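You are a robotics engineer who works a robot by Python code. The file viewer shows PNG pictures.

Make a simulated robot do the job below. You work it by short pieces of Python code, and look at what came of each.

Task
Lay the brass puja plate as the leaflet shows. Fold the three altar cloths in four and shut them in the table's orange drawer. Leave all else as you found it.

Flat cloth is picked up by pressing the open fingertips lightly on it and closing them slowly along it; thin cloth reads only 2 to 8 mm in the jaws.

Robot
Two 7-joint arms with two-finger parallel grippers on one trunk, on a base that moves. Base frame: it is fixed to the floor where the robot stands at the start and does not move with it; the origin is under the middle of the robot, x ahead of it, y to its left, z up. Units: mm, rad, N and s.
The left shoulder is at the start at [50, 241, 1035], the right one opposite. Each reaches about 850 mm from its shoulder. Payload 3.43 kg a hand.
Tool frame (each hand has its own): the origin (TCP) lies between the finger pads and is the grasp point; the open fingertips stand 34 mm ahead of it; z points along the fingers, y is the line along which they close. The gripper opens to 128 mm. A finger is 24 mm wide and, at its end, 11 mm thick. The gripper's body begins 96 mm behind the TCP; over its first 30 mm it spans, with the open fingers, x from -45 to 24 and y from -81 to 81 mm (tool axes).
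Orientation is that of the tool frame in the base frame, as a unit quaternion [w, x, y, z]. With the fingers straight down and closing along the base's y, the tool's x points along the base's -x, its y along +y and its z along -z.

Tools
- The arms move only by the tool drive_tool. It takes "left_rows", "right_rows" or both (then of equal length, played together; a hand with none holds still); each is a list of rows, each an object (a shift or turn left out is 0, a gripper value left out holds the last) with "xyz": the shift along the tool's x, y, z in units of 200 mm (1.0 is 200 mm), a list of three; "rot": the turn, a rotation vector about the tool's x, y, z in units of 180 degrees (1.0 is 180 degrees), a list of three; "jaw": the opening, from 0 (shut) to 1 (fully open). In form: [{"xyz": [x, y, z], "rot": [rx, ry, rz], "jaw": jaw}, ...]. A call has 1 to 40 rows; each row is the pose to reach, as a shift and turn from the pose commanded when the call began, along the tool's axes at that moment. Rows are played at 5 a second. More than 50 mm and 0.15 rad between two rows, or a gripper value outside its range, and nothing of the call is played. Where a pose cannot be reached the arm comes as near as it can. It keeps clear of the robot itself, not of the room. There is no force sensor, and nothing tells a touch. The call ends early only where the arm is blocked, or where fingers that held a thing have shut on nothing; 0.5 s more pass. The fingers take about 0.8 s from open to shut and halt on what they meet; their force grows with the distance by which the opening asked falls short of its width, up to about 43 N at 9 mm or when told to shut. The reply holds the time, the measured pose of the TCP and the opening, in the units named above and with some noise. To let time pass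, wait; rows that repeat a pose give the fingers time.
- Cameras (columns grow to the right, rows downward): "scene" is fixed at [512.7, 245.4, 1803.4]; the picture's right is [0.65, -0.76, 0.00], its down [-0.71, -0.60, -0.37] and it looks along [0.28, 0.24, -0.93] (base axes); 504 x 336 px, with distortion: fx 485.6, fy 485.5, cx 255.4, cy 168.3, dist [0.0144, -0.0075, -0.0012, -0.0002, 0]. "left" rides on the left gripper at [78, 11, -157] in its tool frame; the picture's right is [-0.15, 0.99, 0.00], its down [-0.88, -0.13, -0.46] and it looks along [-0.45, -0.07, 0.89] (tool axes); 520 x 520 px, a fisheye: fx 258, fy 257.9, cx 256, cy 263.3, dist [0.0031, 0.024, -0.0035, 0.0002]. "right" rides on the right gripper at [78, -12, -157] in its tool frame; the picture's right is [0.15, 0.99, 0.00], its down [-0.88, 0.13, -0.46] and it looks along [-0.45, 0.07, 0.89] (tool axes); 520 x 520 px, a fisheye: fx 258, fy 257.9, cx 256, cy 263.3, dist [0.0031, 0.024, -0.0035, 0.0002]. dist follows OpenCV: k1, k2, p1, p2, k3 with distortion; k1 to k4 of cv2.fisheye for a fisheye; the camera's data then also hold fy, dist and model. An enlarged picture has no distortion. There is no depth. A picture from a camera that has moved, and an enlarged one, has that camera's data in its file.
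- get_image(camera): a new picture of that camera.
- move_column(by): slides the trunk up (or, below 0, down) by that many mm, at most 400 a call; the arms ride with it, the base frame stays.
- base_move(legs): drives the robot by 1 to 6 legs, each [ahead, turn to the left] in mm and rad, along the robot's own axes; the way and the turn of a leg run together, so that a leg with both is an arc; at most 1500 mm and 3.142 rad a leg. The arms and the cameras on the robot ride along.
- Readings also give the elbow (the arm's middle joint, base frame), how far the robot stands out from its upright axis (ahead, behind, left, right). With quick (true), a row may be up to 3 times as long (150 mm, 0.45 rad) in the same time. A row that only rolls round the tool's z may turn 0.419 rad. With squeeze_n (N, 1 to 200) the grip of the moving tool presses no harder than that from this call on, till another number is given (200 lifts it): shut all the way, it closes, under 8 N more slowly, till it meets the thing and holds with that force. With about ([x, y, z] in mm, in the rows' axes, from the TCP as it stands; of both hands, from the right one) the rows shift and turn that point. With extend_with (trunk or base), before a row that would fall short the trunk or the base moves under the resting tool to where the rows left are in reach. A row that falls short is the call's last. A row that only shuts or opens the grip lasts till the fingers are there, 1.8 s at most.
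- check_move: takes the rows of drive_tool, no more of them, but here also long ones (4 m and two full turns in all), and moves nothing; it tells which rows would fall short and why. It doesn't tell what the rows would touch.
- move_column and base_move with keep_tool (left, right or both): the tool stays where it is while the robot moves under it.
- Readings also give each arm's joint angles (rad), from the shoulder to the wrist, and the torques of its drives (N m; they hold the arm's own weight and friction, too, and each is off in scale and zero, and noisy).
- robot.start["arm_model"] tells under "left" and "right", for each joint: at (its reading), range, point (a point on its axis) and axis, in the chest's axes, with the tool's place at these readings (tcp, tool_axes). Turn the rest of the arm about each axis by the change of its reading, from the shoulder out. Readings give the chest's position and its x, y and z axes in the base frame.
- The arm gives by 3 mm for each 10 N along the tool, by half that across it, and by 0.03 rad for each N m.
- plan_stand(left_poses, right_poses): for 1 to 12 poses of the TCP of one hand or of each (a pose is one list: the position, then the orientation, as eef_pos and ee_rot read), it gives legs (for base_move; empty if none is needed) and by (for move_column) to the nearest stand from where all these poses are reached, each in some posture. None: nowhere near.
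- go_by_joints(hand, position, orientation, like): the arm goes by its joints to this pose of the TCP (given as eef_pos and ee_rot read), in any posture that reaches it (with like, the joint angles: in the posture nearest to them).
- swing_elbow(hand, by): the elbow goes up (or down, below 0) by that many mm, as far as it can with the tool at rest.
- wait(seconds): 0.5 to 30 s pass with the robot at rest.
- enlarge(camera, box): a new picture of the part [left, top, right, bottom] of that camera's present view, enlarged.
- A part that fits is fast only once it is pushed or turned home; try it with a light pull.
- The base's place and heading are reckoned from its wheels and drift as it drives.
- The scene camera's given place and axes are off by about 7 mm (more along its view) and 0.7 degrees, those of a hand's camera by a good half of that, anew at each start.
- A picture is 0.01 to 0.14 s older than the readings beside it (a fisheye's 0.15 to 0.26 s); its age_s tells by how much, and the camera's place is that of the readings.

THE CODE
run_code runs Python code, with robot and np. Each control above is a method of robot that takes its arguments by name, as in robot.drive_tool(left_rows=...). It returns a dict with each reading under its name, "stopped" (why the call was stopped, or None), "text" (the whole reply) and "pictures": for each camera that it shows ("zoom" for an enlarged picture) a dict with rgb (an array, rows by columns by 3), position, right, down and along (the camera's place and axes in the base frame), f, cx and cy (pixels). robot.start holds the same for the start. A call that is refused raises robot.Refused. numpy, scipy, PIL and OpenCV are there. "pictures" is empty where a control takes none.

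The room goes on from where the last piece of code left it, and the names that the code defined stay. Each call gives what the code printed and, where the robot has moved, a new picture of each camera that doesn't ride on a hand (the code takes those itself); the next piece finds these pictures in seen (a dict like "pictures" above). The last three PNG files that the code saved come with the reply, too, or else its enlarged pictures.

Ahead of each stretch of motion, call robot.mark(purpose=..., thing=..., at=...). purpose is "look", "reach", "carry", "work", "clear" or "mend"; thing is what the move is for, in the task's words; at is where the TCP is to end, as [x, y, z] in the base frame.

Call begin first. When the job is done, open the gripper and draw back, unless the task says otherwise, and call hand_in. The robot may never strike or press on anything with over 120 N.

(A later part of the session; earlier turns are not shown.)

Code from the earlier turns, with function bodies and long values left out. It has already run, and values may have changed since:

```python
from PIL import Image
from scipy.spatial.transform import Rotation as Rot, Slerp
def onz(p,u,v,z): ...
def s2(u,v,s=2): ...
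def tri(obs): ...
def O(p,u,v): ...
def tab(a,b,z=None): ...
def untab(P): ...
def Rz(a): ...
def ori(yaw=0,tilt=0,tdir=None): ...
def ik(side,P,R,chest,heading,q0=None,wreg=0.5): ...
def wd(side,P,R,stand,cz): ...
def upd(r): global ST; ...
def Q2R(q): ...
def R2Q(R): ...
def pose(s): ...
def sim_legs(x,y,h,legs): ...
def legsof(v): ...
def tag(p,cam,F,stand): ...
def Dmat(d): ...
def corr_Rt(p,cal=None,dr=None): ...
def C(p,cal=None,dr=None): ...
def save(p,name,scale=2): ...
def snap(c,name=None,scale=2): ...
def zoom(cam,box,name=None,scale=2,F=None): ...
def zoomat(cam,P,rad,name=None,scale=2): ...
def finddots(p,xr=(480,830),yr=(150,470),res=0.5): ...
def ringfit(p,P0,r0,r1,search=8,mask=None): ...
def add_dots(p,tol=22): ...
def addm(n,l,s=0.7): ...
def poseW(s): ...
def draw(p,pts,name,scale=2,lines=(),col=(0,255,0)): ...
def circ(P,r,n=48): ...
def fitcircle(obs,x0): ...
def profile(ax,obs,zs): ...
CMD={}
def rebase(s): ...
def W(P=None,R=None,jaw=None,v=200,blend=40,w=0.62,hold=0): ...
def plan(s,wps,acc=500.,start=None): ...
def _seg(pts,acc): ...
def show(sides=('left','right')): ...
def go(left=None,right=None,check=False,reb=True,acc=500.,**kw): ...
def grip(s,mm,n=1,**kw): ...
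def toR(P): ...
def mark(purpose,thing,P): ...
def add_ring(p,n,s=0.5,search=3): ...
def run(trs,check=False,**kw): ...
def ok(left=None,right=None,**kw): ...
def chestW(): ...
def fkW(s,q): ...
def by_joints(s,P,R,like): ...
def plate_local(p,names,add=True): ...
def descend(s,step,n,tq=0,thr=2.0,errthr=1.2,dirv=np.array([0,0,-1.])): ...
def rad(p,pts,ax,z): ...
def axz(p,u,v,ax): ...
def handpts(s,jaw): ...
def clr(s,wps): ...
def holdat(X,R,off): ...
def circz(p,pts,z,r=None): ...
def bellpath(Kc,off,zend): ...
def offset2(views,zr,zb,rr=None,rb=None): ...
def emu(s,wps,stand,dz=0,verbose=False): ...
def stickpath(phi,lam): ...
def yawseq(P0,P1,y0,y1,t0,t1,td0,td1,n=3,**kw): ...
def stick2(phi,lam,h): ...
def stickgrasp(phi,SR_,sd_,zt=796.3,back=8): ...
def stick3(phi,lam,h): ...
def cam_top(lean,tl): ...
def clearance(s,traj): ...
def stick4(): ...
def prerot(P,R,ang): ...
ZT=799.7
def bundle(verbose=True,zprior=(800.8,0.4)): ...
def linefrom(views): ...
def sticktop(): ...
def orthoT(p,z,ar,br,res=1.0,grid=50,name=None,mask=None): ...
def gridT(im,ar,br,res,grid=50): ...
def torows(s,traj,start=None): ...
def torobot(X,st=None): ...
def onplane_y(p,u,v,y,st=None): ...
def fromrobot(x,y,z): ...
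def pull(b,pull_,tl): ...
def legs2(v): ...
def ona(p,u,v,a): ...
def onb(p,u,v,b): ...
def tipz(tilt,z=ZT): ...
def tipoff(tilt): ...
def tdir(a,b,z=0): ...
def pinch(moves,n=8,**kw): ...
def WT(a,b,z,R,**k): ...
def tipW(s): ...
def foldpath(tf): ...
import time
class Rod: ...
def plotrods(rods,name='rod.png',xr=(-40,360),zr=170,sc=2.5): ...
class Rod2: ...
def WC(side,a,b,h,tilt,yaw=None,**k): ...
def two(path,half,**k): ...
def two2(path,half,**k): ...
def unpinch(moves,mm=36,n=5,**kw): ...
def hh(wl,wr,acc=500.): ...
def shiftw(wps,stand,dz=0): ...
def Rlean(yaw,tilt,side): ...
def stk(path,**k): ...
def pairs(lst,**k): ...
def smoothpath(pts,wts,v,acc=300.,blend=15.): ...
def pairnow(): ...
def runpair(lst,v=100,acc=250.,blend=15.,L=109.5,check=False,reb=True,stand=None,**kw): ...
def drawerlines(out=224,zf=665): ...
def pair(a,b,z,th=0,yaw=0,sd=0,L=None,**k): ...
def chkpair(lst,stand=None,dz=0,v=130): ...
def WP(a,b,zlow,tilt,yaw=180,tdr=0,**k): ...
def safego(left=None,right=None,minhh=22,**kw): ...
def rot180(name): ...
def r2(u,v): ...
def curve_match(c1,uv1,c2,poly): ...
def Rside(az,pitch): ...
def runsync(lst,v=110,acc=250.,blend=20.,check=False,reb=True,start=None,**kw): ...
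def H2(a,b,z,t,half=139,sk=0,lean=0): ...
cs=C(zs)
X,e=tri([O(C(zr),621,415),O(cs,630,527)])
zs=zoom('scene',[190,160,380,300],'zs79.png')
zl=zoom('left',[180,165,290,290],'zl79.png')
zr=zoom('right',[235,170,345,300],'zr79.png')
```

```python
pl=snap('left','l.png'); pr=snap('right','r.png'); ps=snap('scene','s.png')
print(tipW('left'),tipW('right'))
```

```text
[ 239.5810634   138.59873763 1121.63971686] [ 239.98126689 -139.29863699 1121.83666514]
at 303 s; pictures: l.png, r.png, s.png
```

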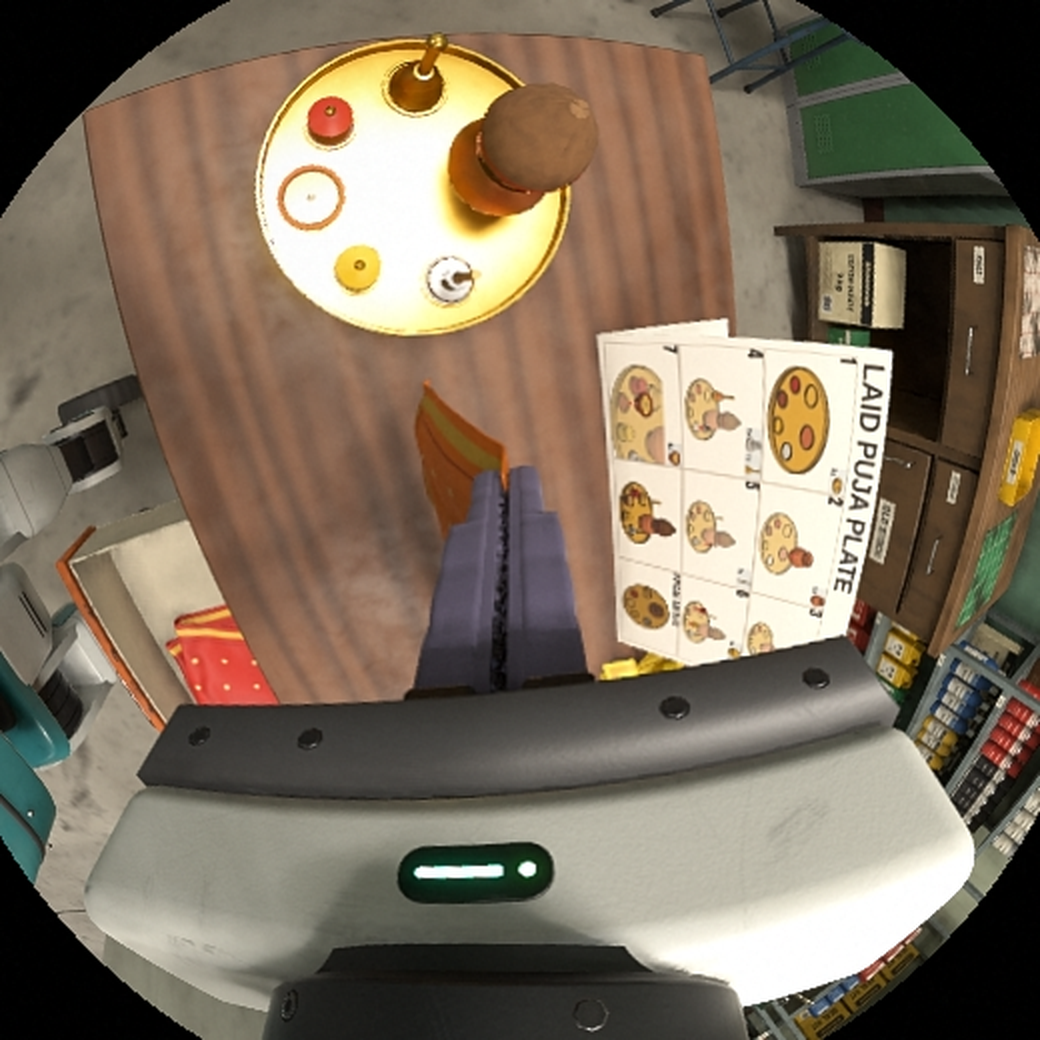

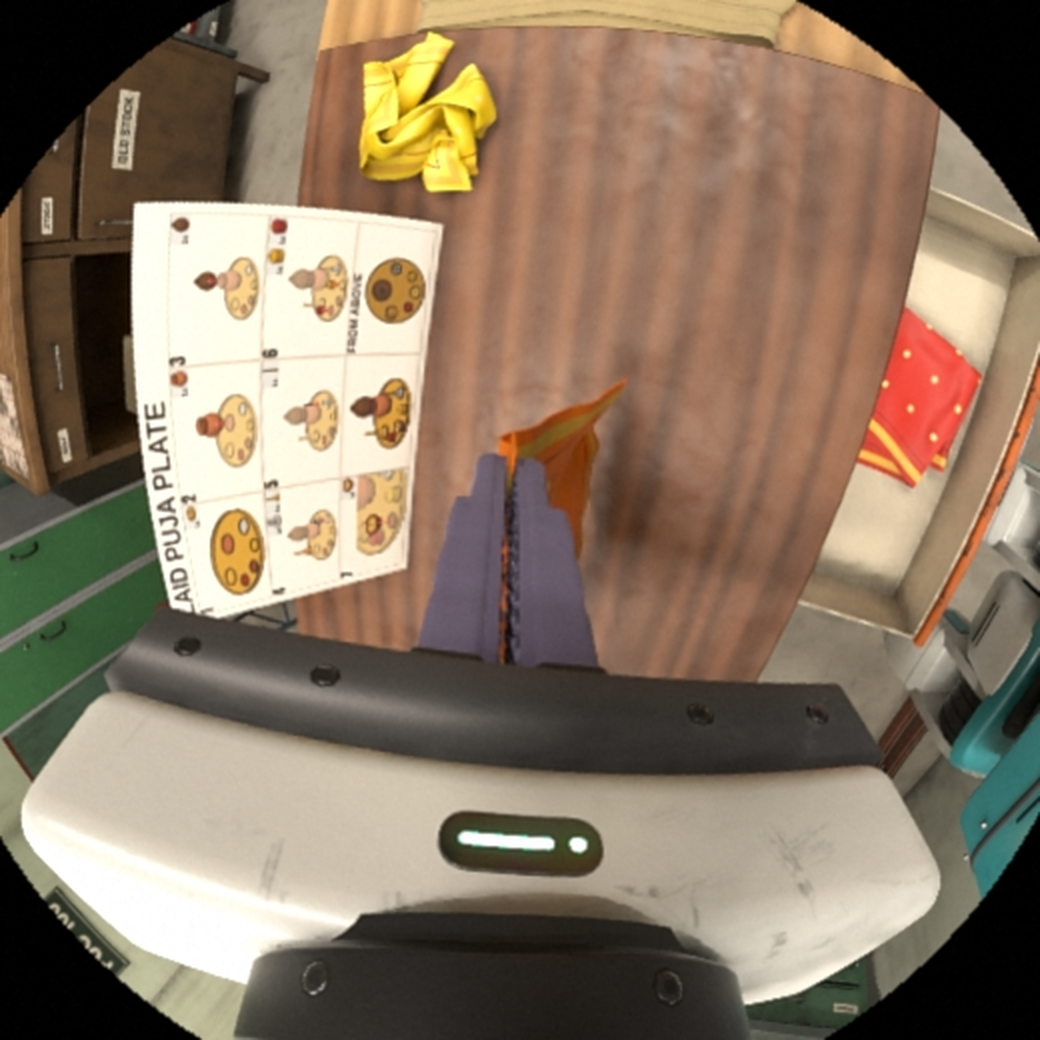

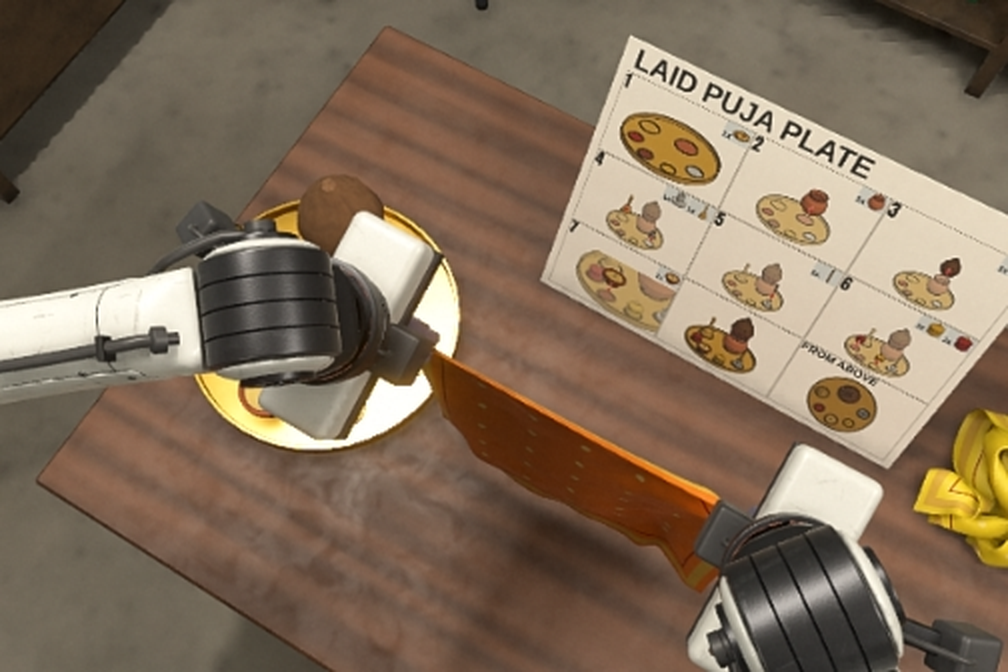

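```python
mark('work','orange altar cloth',tab(48,0,988))
lay=[H2(198,0,1092,18,138),H2(60,0,967,6,138),H2(48,0,956,4,138)]
r=runsync(lay,v=110)
pl=snap('left','l.png'); pr=snap('right','r.png'); ps=snap('scene','s.png')
print(tipW('left'),tipW('right'))
```

```text
span 276..278 hands 176 {'left': {}, 'right': {}}
15 rows; every row is in reach
t 306.9 15 rows
left tab [ 46.  139.  990.1] err [-0.2 -1.1 -0.2] rot err 0.0074 open 1.9 q [1.73, 0.65, -1.73, 2.03, 1.59, -1.44, -0.21] elb [ -46.  424. 1256.]
right tab [  45.8 -138.6  990.3] err [-0.3  0.5 -0.4] rot err 0.0055 open 2.6 q [1.79, 0.74, -1.8, 2.07, -1.52, 1.41, 2.89] elb [ -60. -425. 1266.]
[ 48.59547239 138.92385341 956.19938296] [  48.12694522 -138.42354989  956.37687709]
at 307 s; pictures: scene, l.png, r.png, s.png
```

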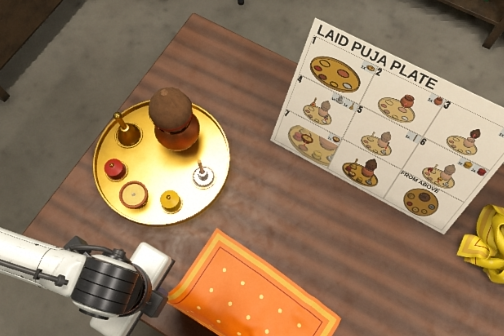

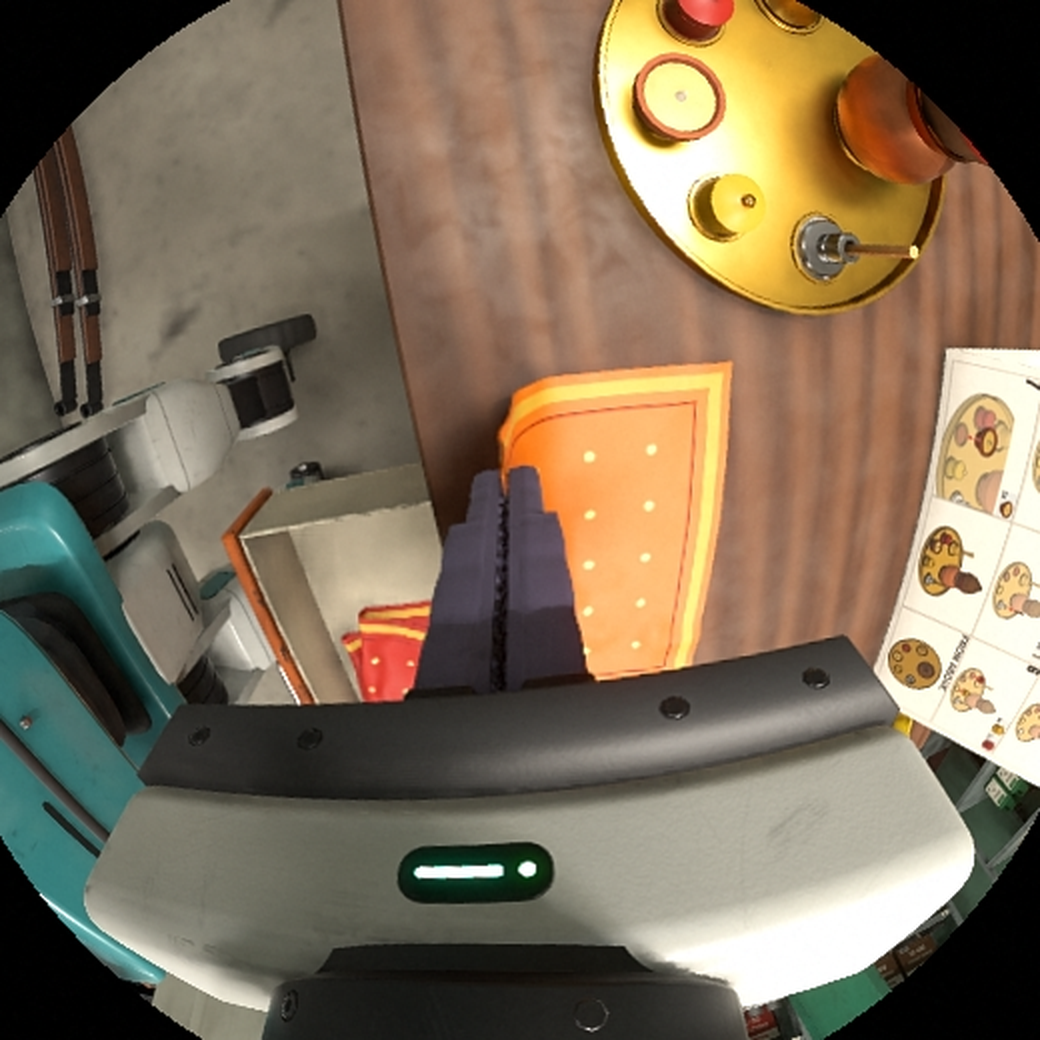

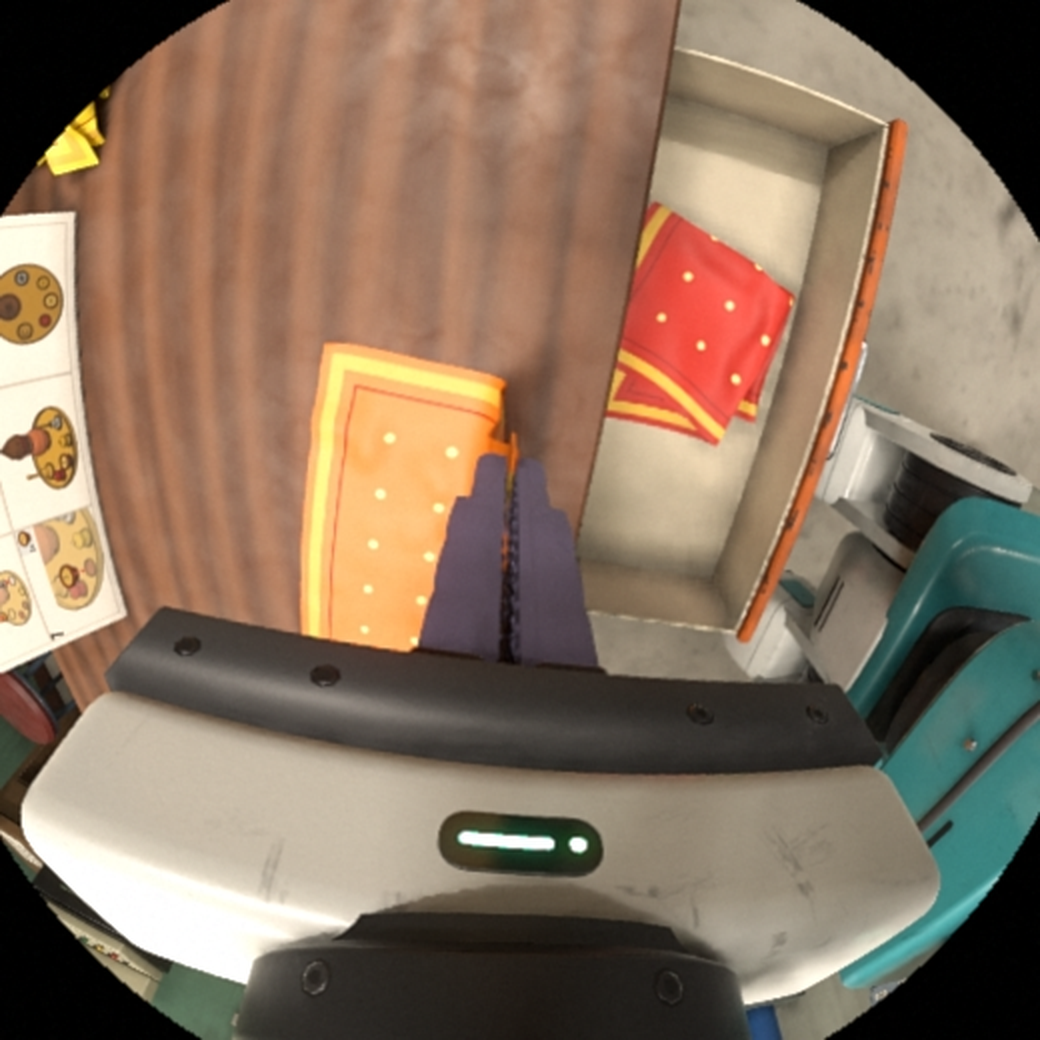

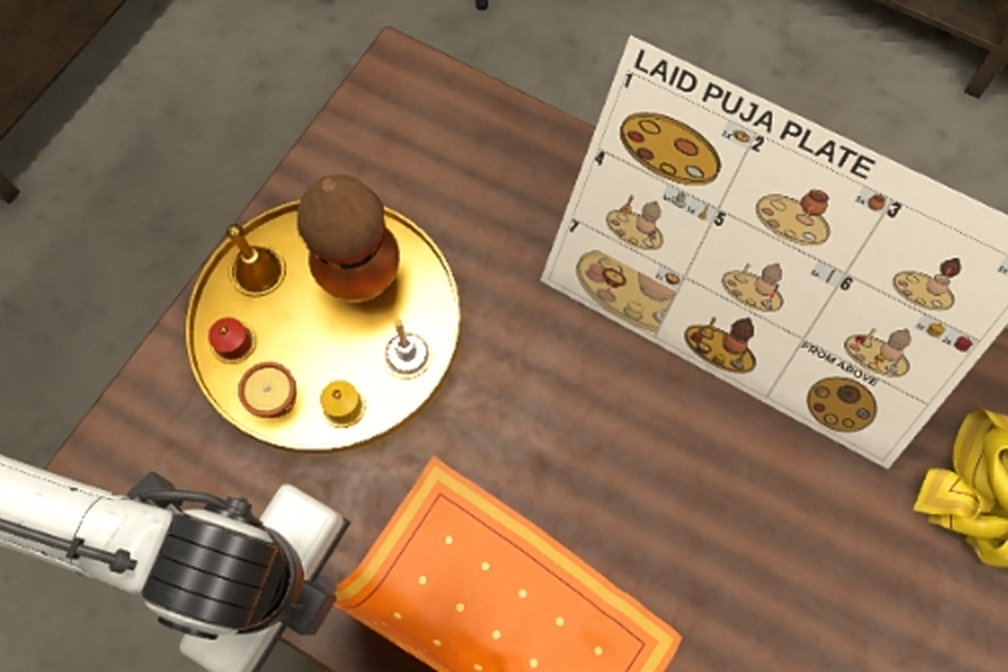

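```python
z=ZT+2
print('BL', untab(onz(pl,*s2(731,362),z)), untab(onz(ps,*s2(435,457),z)))
print('BR', untab(onz(pr,*s2(325,344),z)), untab(onz(ps,*s2(683,637),z)))
orthoT(pl,z,(-30,300),(-220,220),0.5,50,'ol.png'); orthoT(pr,z,(-30,300),(-220,220),0.5,50,'or.png')
z1=zoom('left',[225,170,305,250],None); z2=zoom('right',[215,175,295,255],None)
Image.fromarray(np.hstack([z1['rgb'],z2['rgb']])).save('z.png')
```

```text
BL [230.09741249 140.79945482 801.7       ] [234.0322358  155.03703353 801.7       ]
BR [ 201.73336227 -164.3643868   801.7       ] [ 205.70616375 -153.27000542  801.7       ]
at 307 s; pictures: ol.png, or.png, z.png
```

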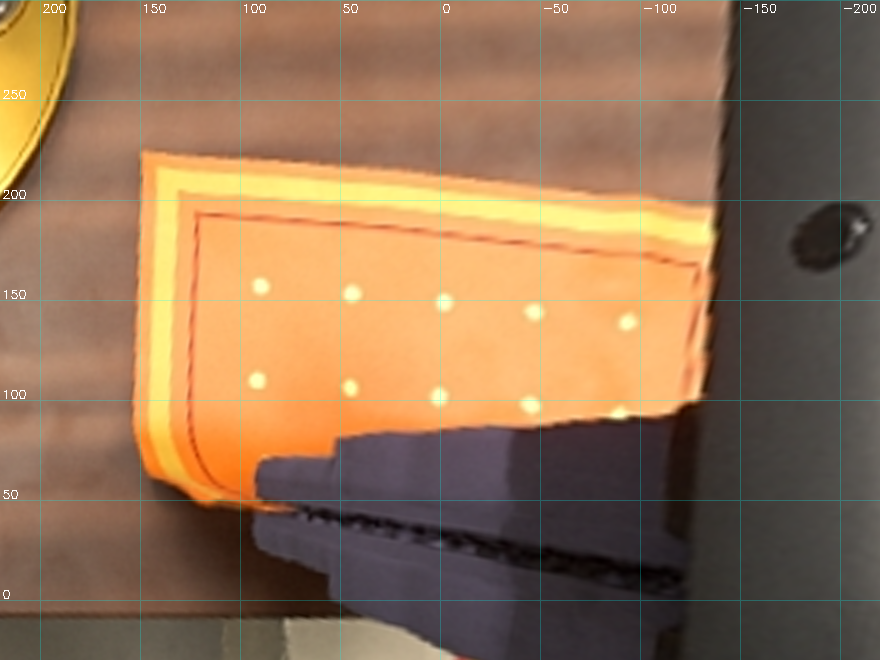

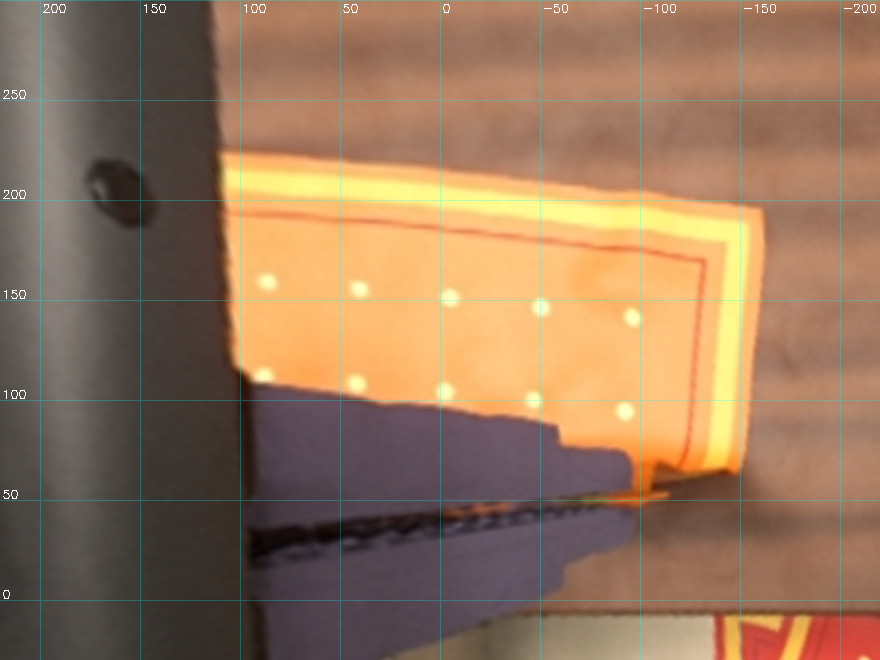

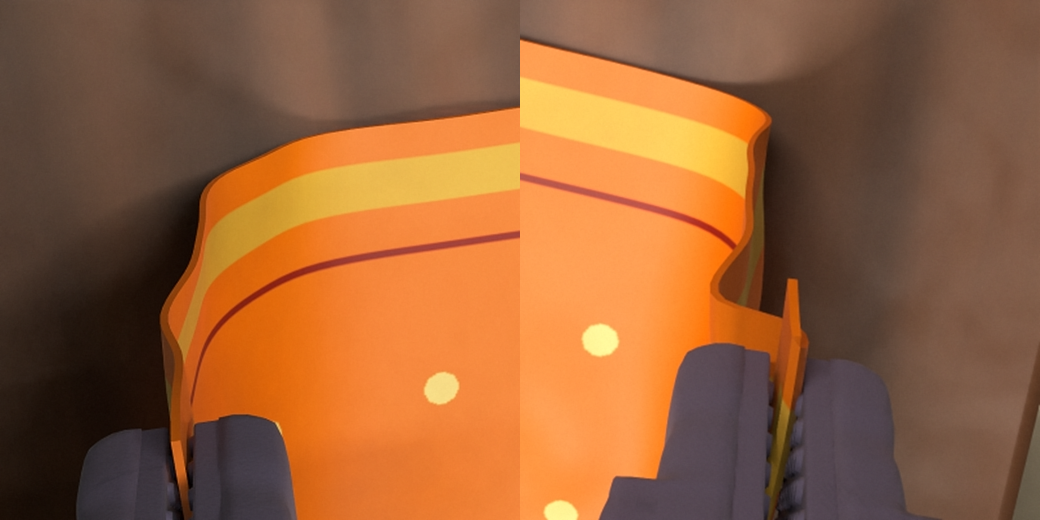

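```python
def H3(aL,bL,aR,bR,z,t,yaw=0,lean=0):
    G=Rz(np.radians(yaw))
    return ((aL,bL,z),G@Rlean(-90,t,lean),(aR,bR,z),G@Rlean(90,t,-lean))
for t in (0,-8,-15,-22):
    p=[H3(135,137.5,112,-138.5,900,t*0.5,-3),H3(192,137,155,-137.5,830,t*0.9,-6),H3(205,137,167,-137.5,812,t,-6)]
    print(t,runsync(p,v=110,check=True))
print(robot.start['arm_model']['left'] if False else [j['range'] for j in robot.start['arm_model']['left']['joints']] if 'joints' in robot.start['arm_model']['left'] else robot.start['arm_model']['left'].keys())
```

```text
span 277..277 hands 177 {'left': {'table': 12.3}, 'right': {'table': 12.3}}
13 rows; every row is in reach
0 True
span 277..277 hands 177 {'left': {'table': 10.8}, 'right': {'table': 10.8}}
13 rows; every row is in reach
-8 True
span 277..277 hands 177 {'left': {'table': 9.5}, 'right': {'table': 9.5}}
13 rows; left hand would fall short: row 13 (row 13: joint 4 at its end (1 is at the shoulder); short by 3.0 mm and 0.0 rad; the last pose is in reach with the trunk moved by -50.0 mm; with extend_with the robot looks for a place from which the rows are in reach)
-15 False
span 277..277 hands 177 {'left': {'stick': 58, 'table': 8.2}, 'right': {'table': 8.2}}
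14 rows; left hand would fall short: row 12, 13, 14 (row 12: the arm is stretched; short by 14.0 mm and 0.017 rad; no clear posture reaches the last pose from here; it does with the base 100.0 mm ahead and 0.0 to the left; it does with the tool turned by [0.035, -0.524, 0.0] rad about the base axes; with extend_with the robot looks for a place from which the rows are in reach)
-22 False
dict_keys(['at', 'range', 'point', 'axis', 'slides', 'tcp', 'tool_axes'])
at 307 s; pictures: scene
```

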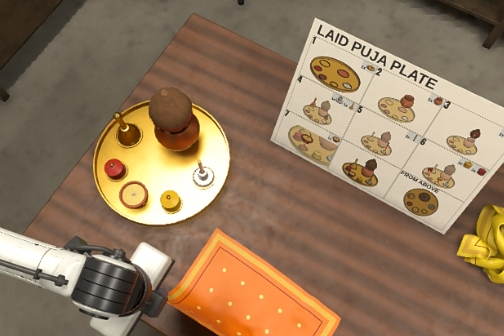

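```python
t=-8
p=[H3(135,137.5,112,-138.5,900,t*0.5,-3),H3(190,137,153,-137.5,832,t*0.9,-6),H3(203,137,165,-137.5,813,t,-6)]
mark('work','orange altar cloth',tab(208,137,846))
r=runsync(p,v=110)
pl=snap('left','l.png'); pr=snap('right','r.png'); ps=zoom('scene',[130,190,349,336],'s.png')
print(tipW('left'),tipW('right'))
```

```text
span 277..277 hands 177 {'left': {'table': 11.8}, 'right': {'table': 11.8}}
13 rows; every row is in reach
t 310.5 13 rows
left tab [206.3 137.  846.6] err [ 1.5 -0.2  0.1] rot err 0.0046 open 1.9 q [1.39, 0.16, -1.75, 0.79, 1.66, -1.42, -1.06] elb [   3.  283. 1161.]
right tab [ 169.6 -138.8  847.1] err [-0.1  0.8 -0.4] rot err 0.0054 open 2.6 q [1.46, 0.4, -1.85, 1.16, -1.43, 1.31, 2.43] elb [  -7. -332. 1181.]
[201.54427713 137.52837407 812.933351  ] [ 165.10647111 -138.34891005  813.40739731]
at 310 s; pictures: scene, l.png, r.png, s.png
```

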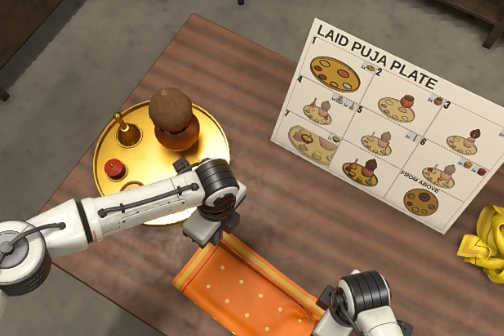

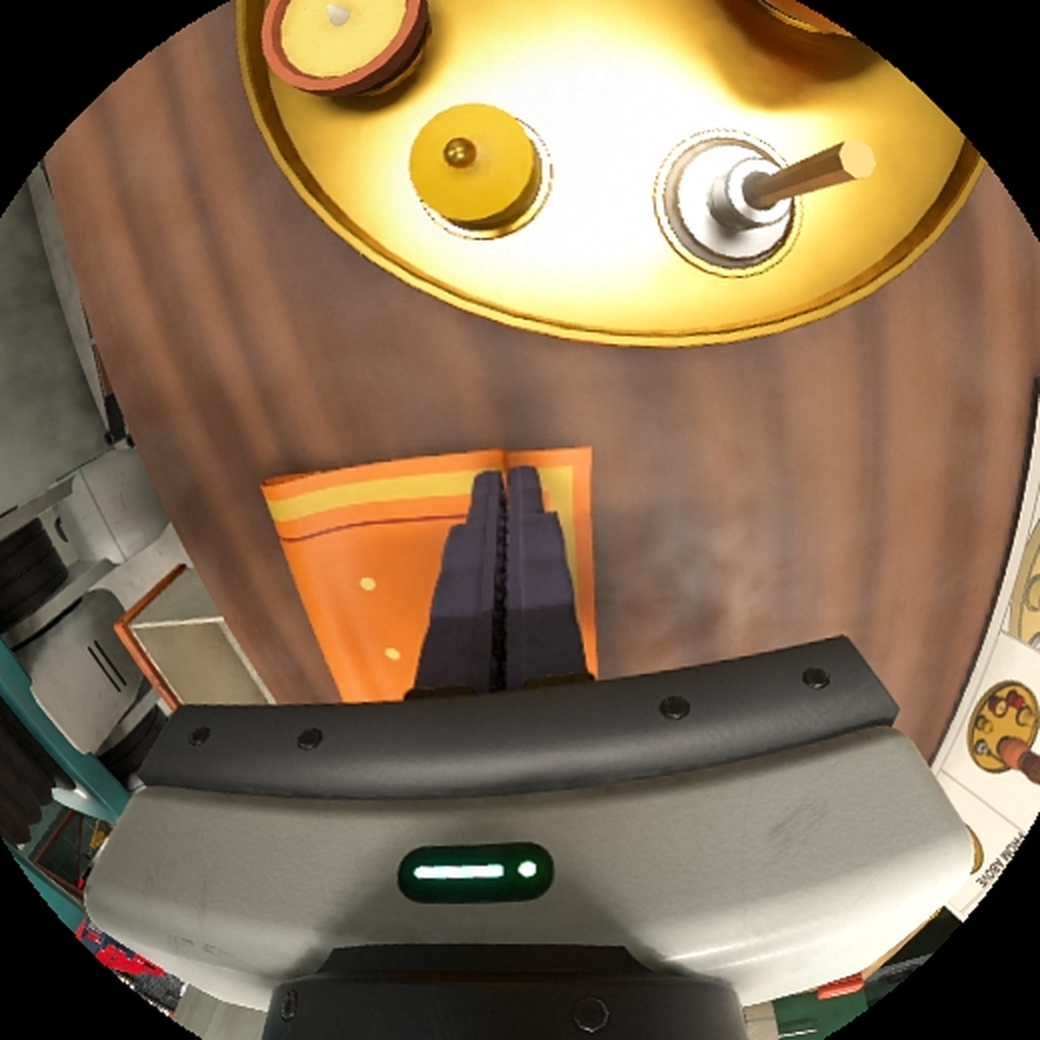

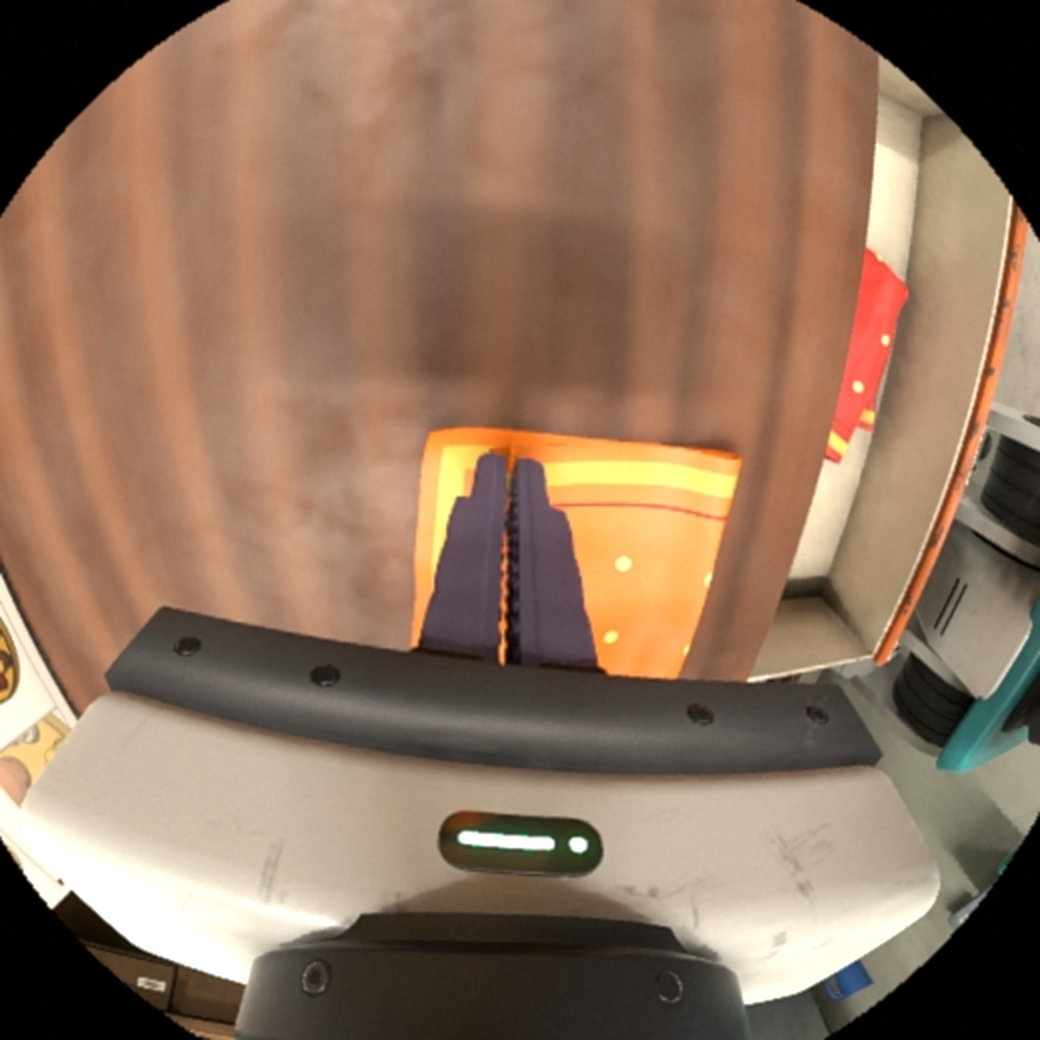

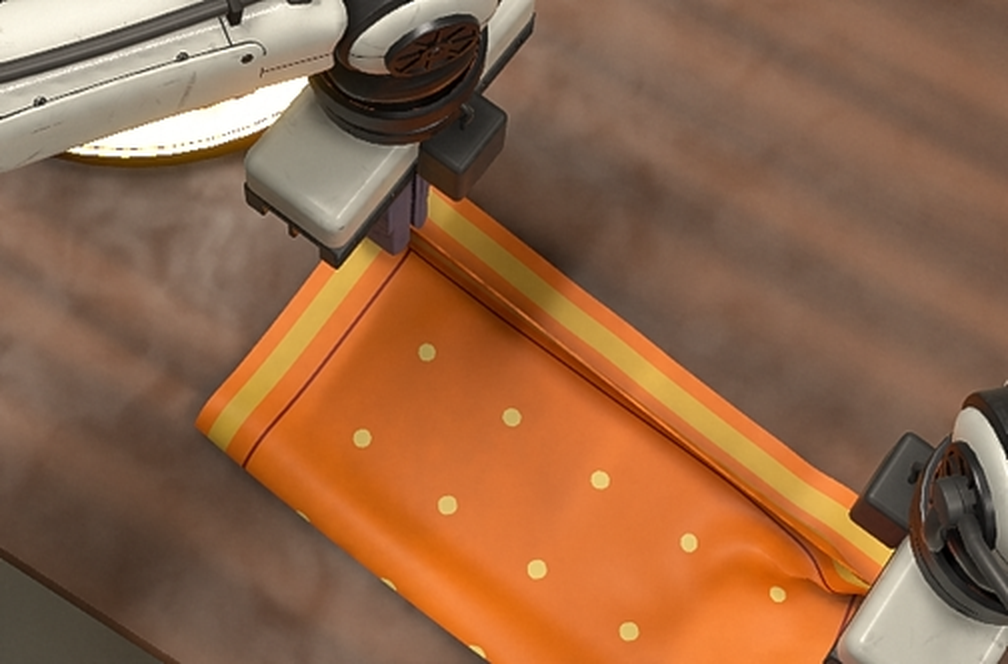

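```python
a=orthoT(pl,ZT+2,(0,280),(20,220),0.4,20); b=orthoT(pr,ZT+2,(0,280),(-220,-20),0.4,20)
Image.fromarray(np.hstack([a,b])).save('o.png')
z1=zoom('left',[210,195,310,295],None); z2=zoom('right',[205,195,305,295],None)
Image.fromarray(np.hstack([z1['rgb'],z2['rgb']])).save('z.png')
print(untab(onz(C(pl),*s2(591,447),ZT+2)),untab(onz(C(pr),*s2(428,431),ZT+2)))
print(untab(onz(C(pl),*s2(262,484),ZT+8)),untab(onz(C(pr),*s2(741,456),ZT+8)))
```

```text
[236.55717727 147.84599592 801.7       ] [ 197.03607215 -157.62188487  801.7       ]
[ 82.98035771 165.57835198 807.7       ] [  56.47425574 -150.1609656   807.7       ]
at 310 s; pictures: o.png, z.png
```

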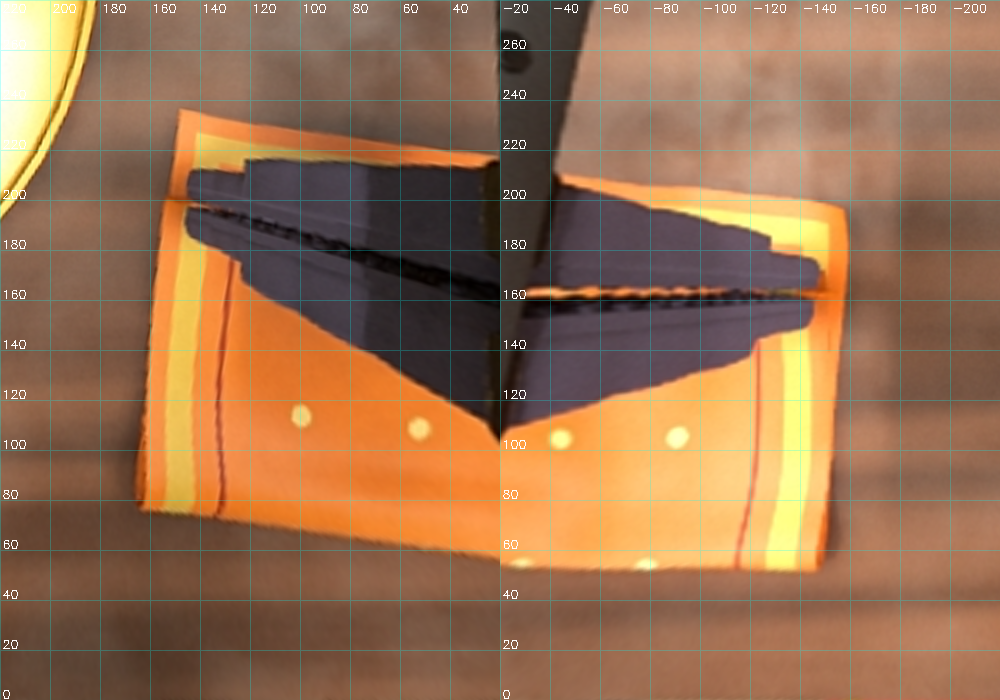

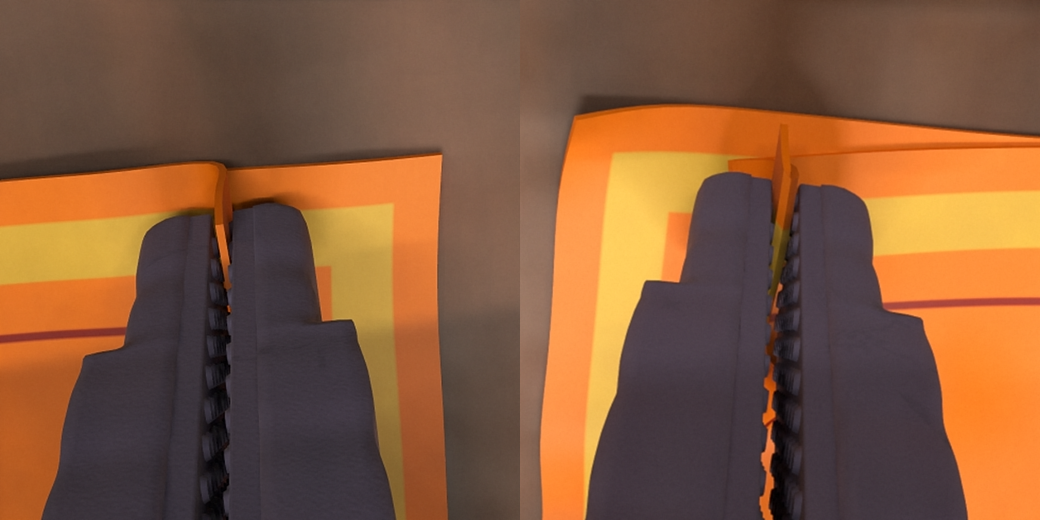

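```python
rebase('left'); rebase('right')
mark('clear','orange altar cloth',tab(232,137,915))
trs={}
for s,(pre,d) in {'left':(3,27),'right':(11,27)}.items():
    P,R=CMD[s]; tr=[]
    tr.append((P+tdir(pre*0.5,0,-0.5),R,0.)); tr.append((P+tdir(pre,0,-1),R,0.))
    n=6
    for i in range(1,n+1):
        f=(i-1)/n
        tr.append((P+tdir(pre+d*f,0,-1+2*f),R,(2.5+(44-2.5)*i/n)/128))
    tr.append((P+tdir(pre+d+3,0,2),R,44/128)); tr.append((P+tdir(pre+d+6,0,5),R,46/128))
    R1=Rz(np.radians(-6))@Rlean(-90 if s=='left' else 90,0,0)
    for k,(da,dz) in enumerate([(7,18),(5,42),(2,66),(0,76)]):
        f=(k+1)/4; Rk=Rot.from_rotvec(Rot.from_matrix(R1@R.T).as_rotvec()*f).as_matrix()@R
        tr.append((P+tdir(pre+d+da-5*f,0,dz),Rk,50/128))
    trs[s]=tr
r=run(trs,True)
if 'short' not in r['text']:
    run(trs)
    pl=snap('left','l.png'); pr=snap('right','r.png'); ps=zoom('scene',[130,190,349,336],'s.png')
```

```text
14 rows; every row is in reach
t 318.5 14 rows
left tab [232.6 137.9 921.3] err [-1.2 -1.2  1.3] rot err 0.0009 open 50.2 q [1.55, 0.26, -1.76, 0.98, 1.66, -1.4, -0.97] elb [   3.  311. 1207.]
right tab [ 203.5 -140.1  923. ] err [-1.   1.2  0.1] rot err 0.0079 open 50.4 q [1.6, 0.43, -1.82, 1.24, -1.46, 1.36, 2.49] elb [  -8. -341. 1222.]
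at 318 s; pictures: scene, l.png, r.png, s.png
```

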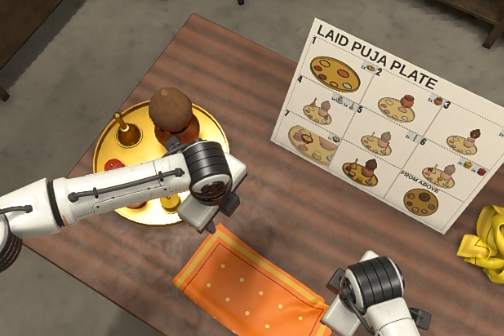

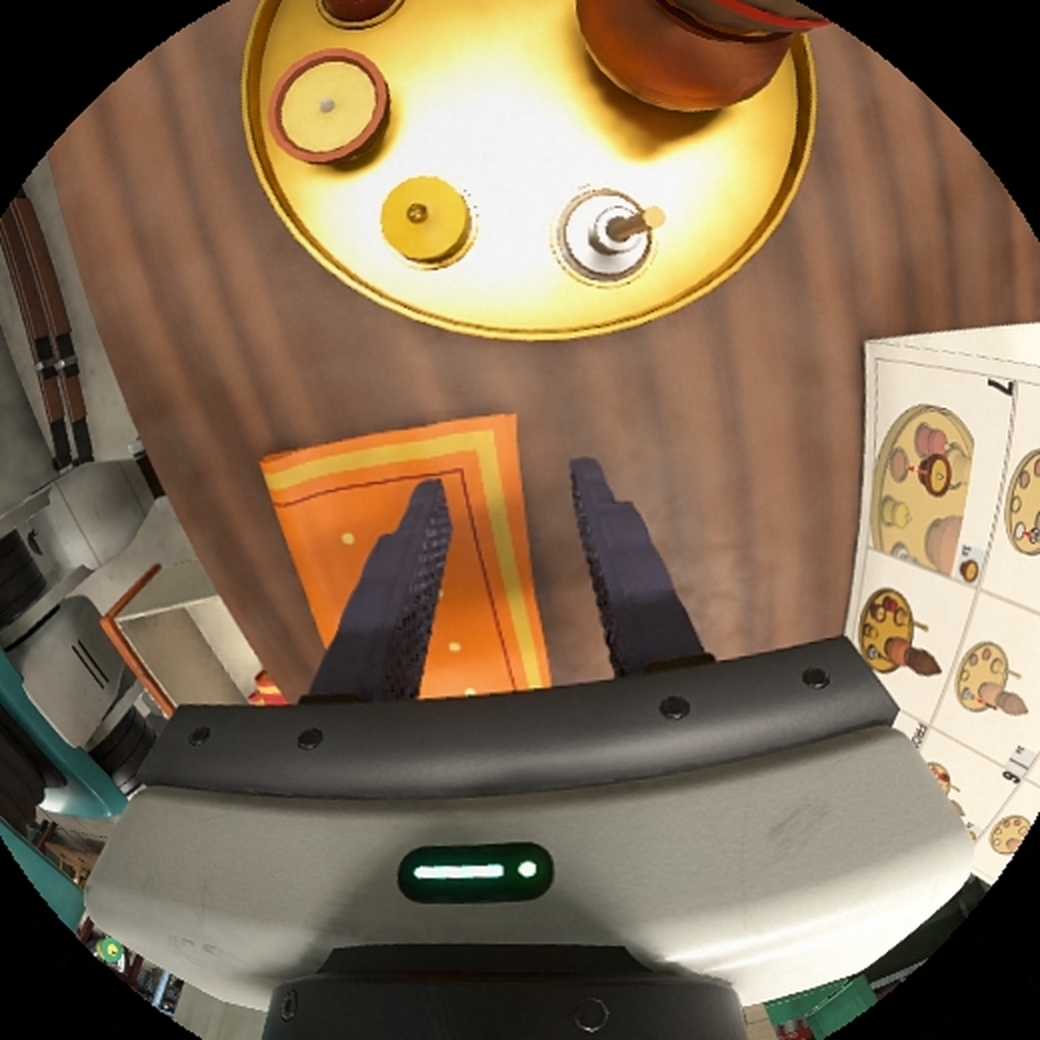

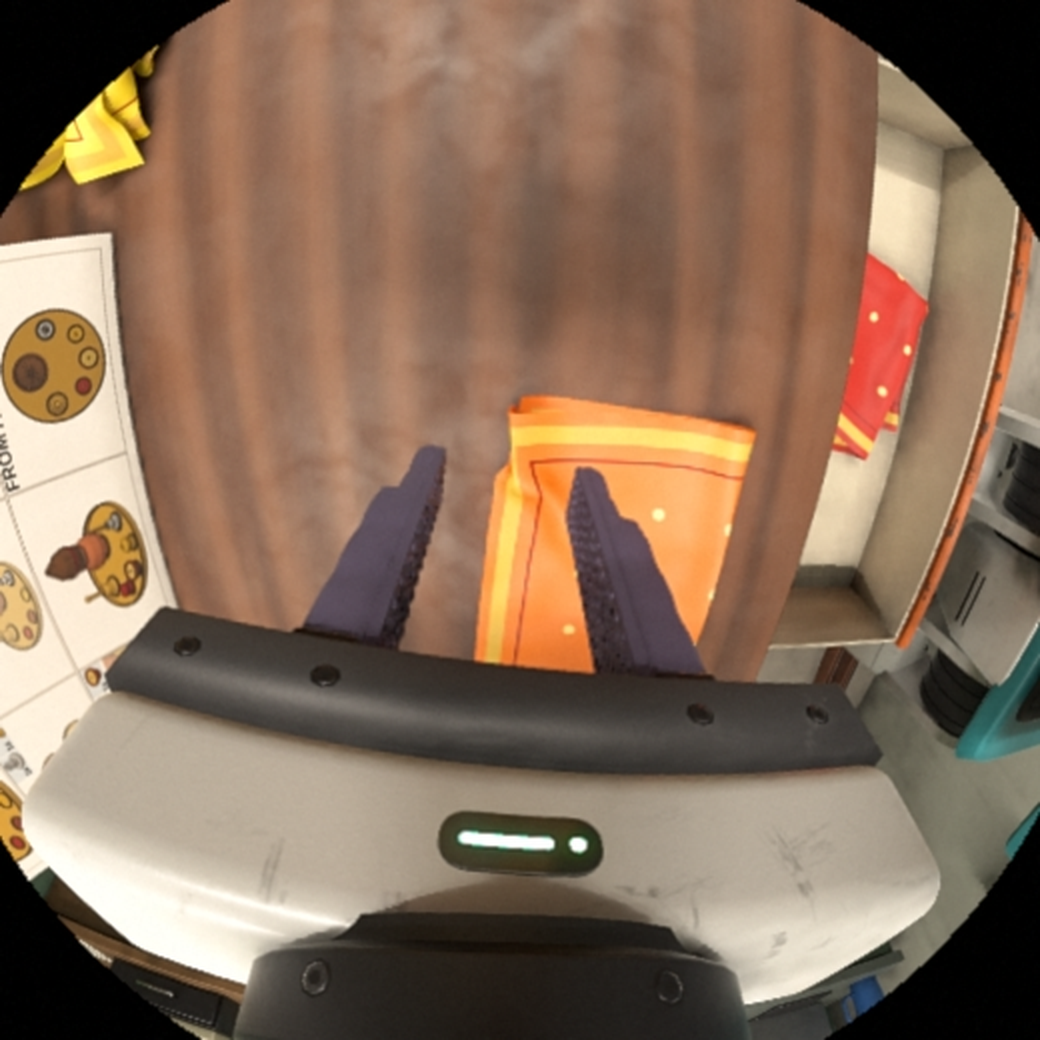

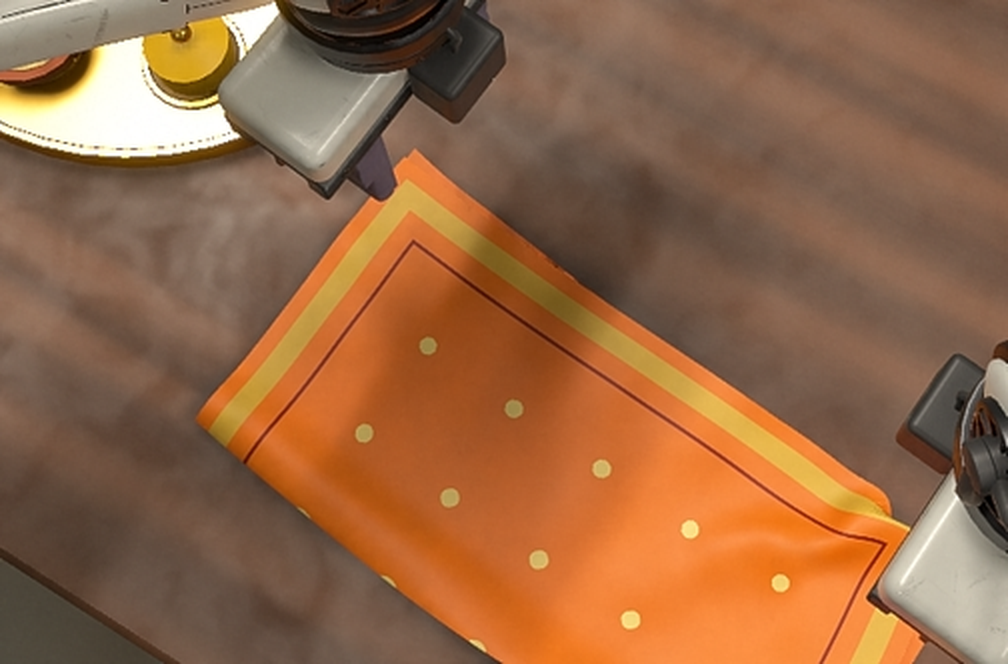

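```python
zr=zoom('right',[225,170,395,340],'z.png')
b=orthoT(zr,ZT+3,(20,240),(-200,-40),0.25,20,'o.png')
a=orthoT(pl,ZT+3,(20,260),(-20,200),0.3,20,'o2.png')
```

```text
at 318 s; pictures: z.png, o.png, o2.png
```

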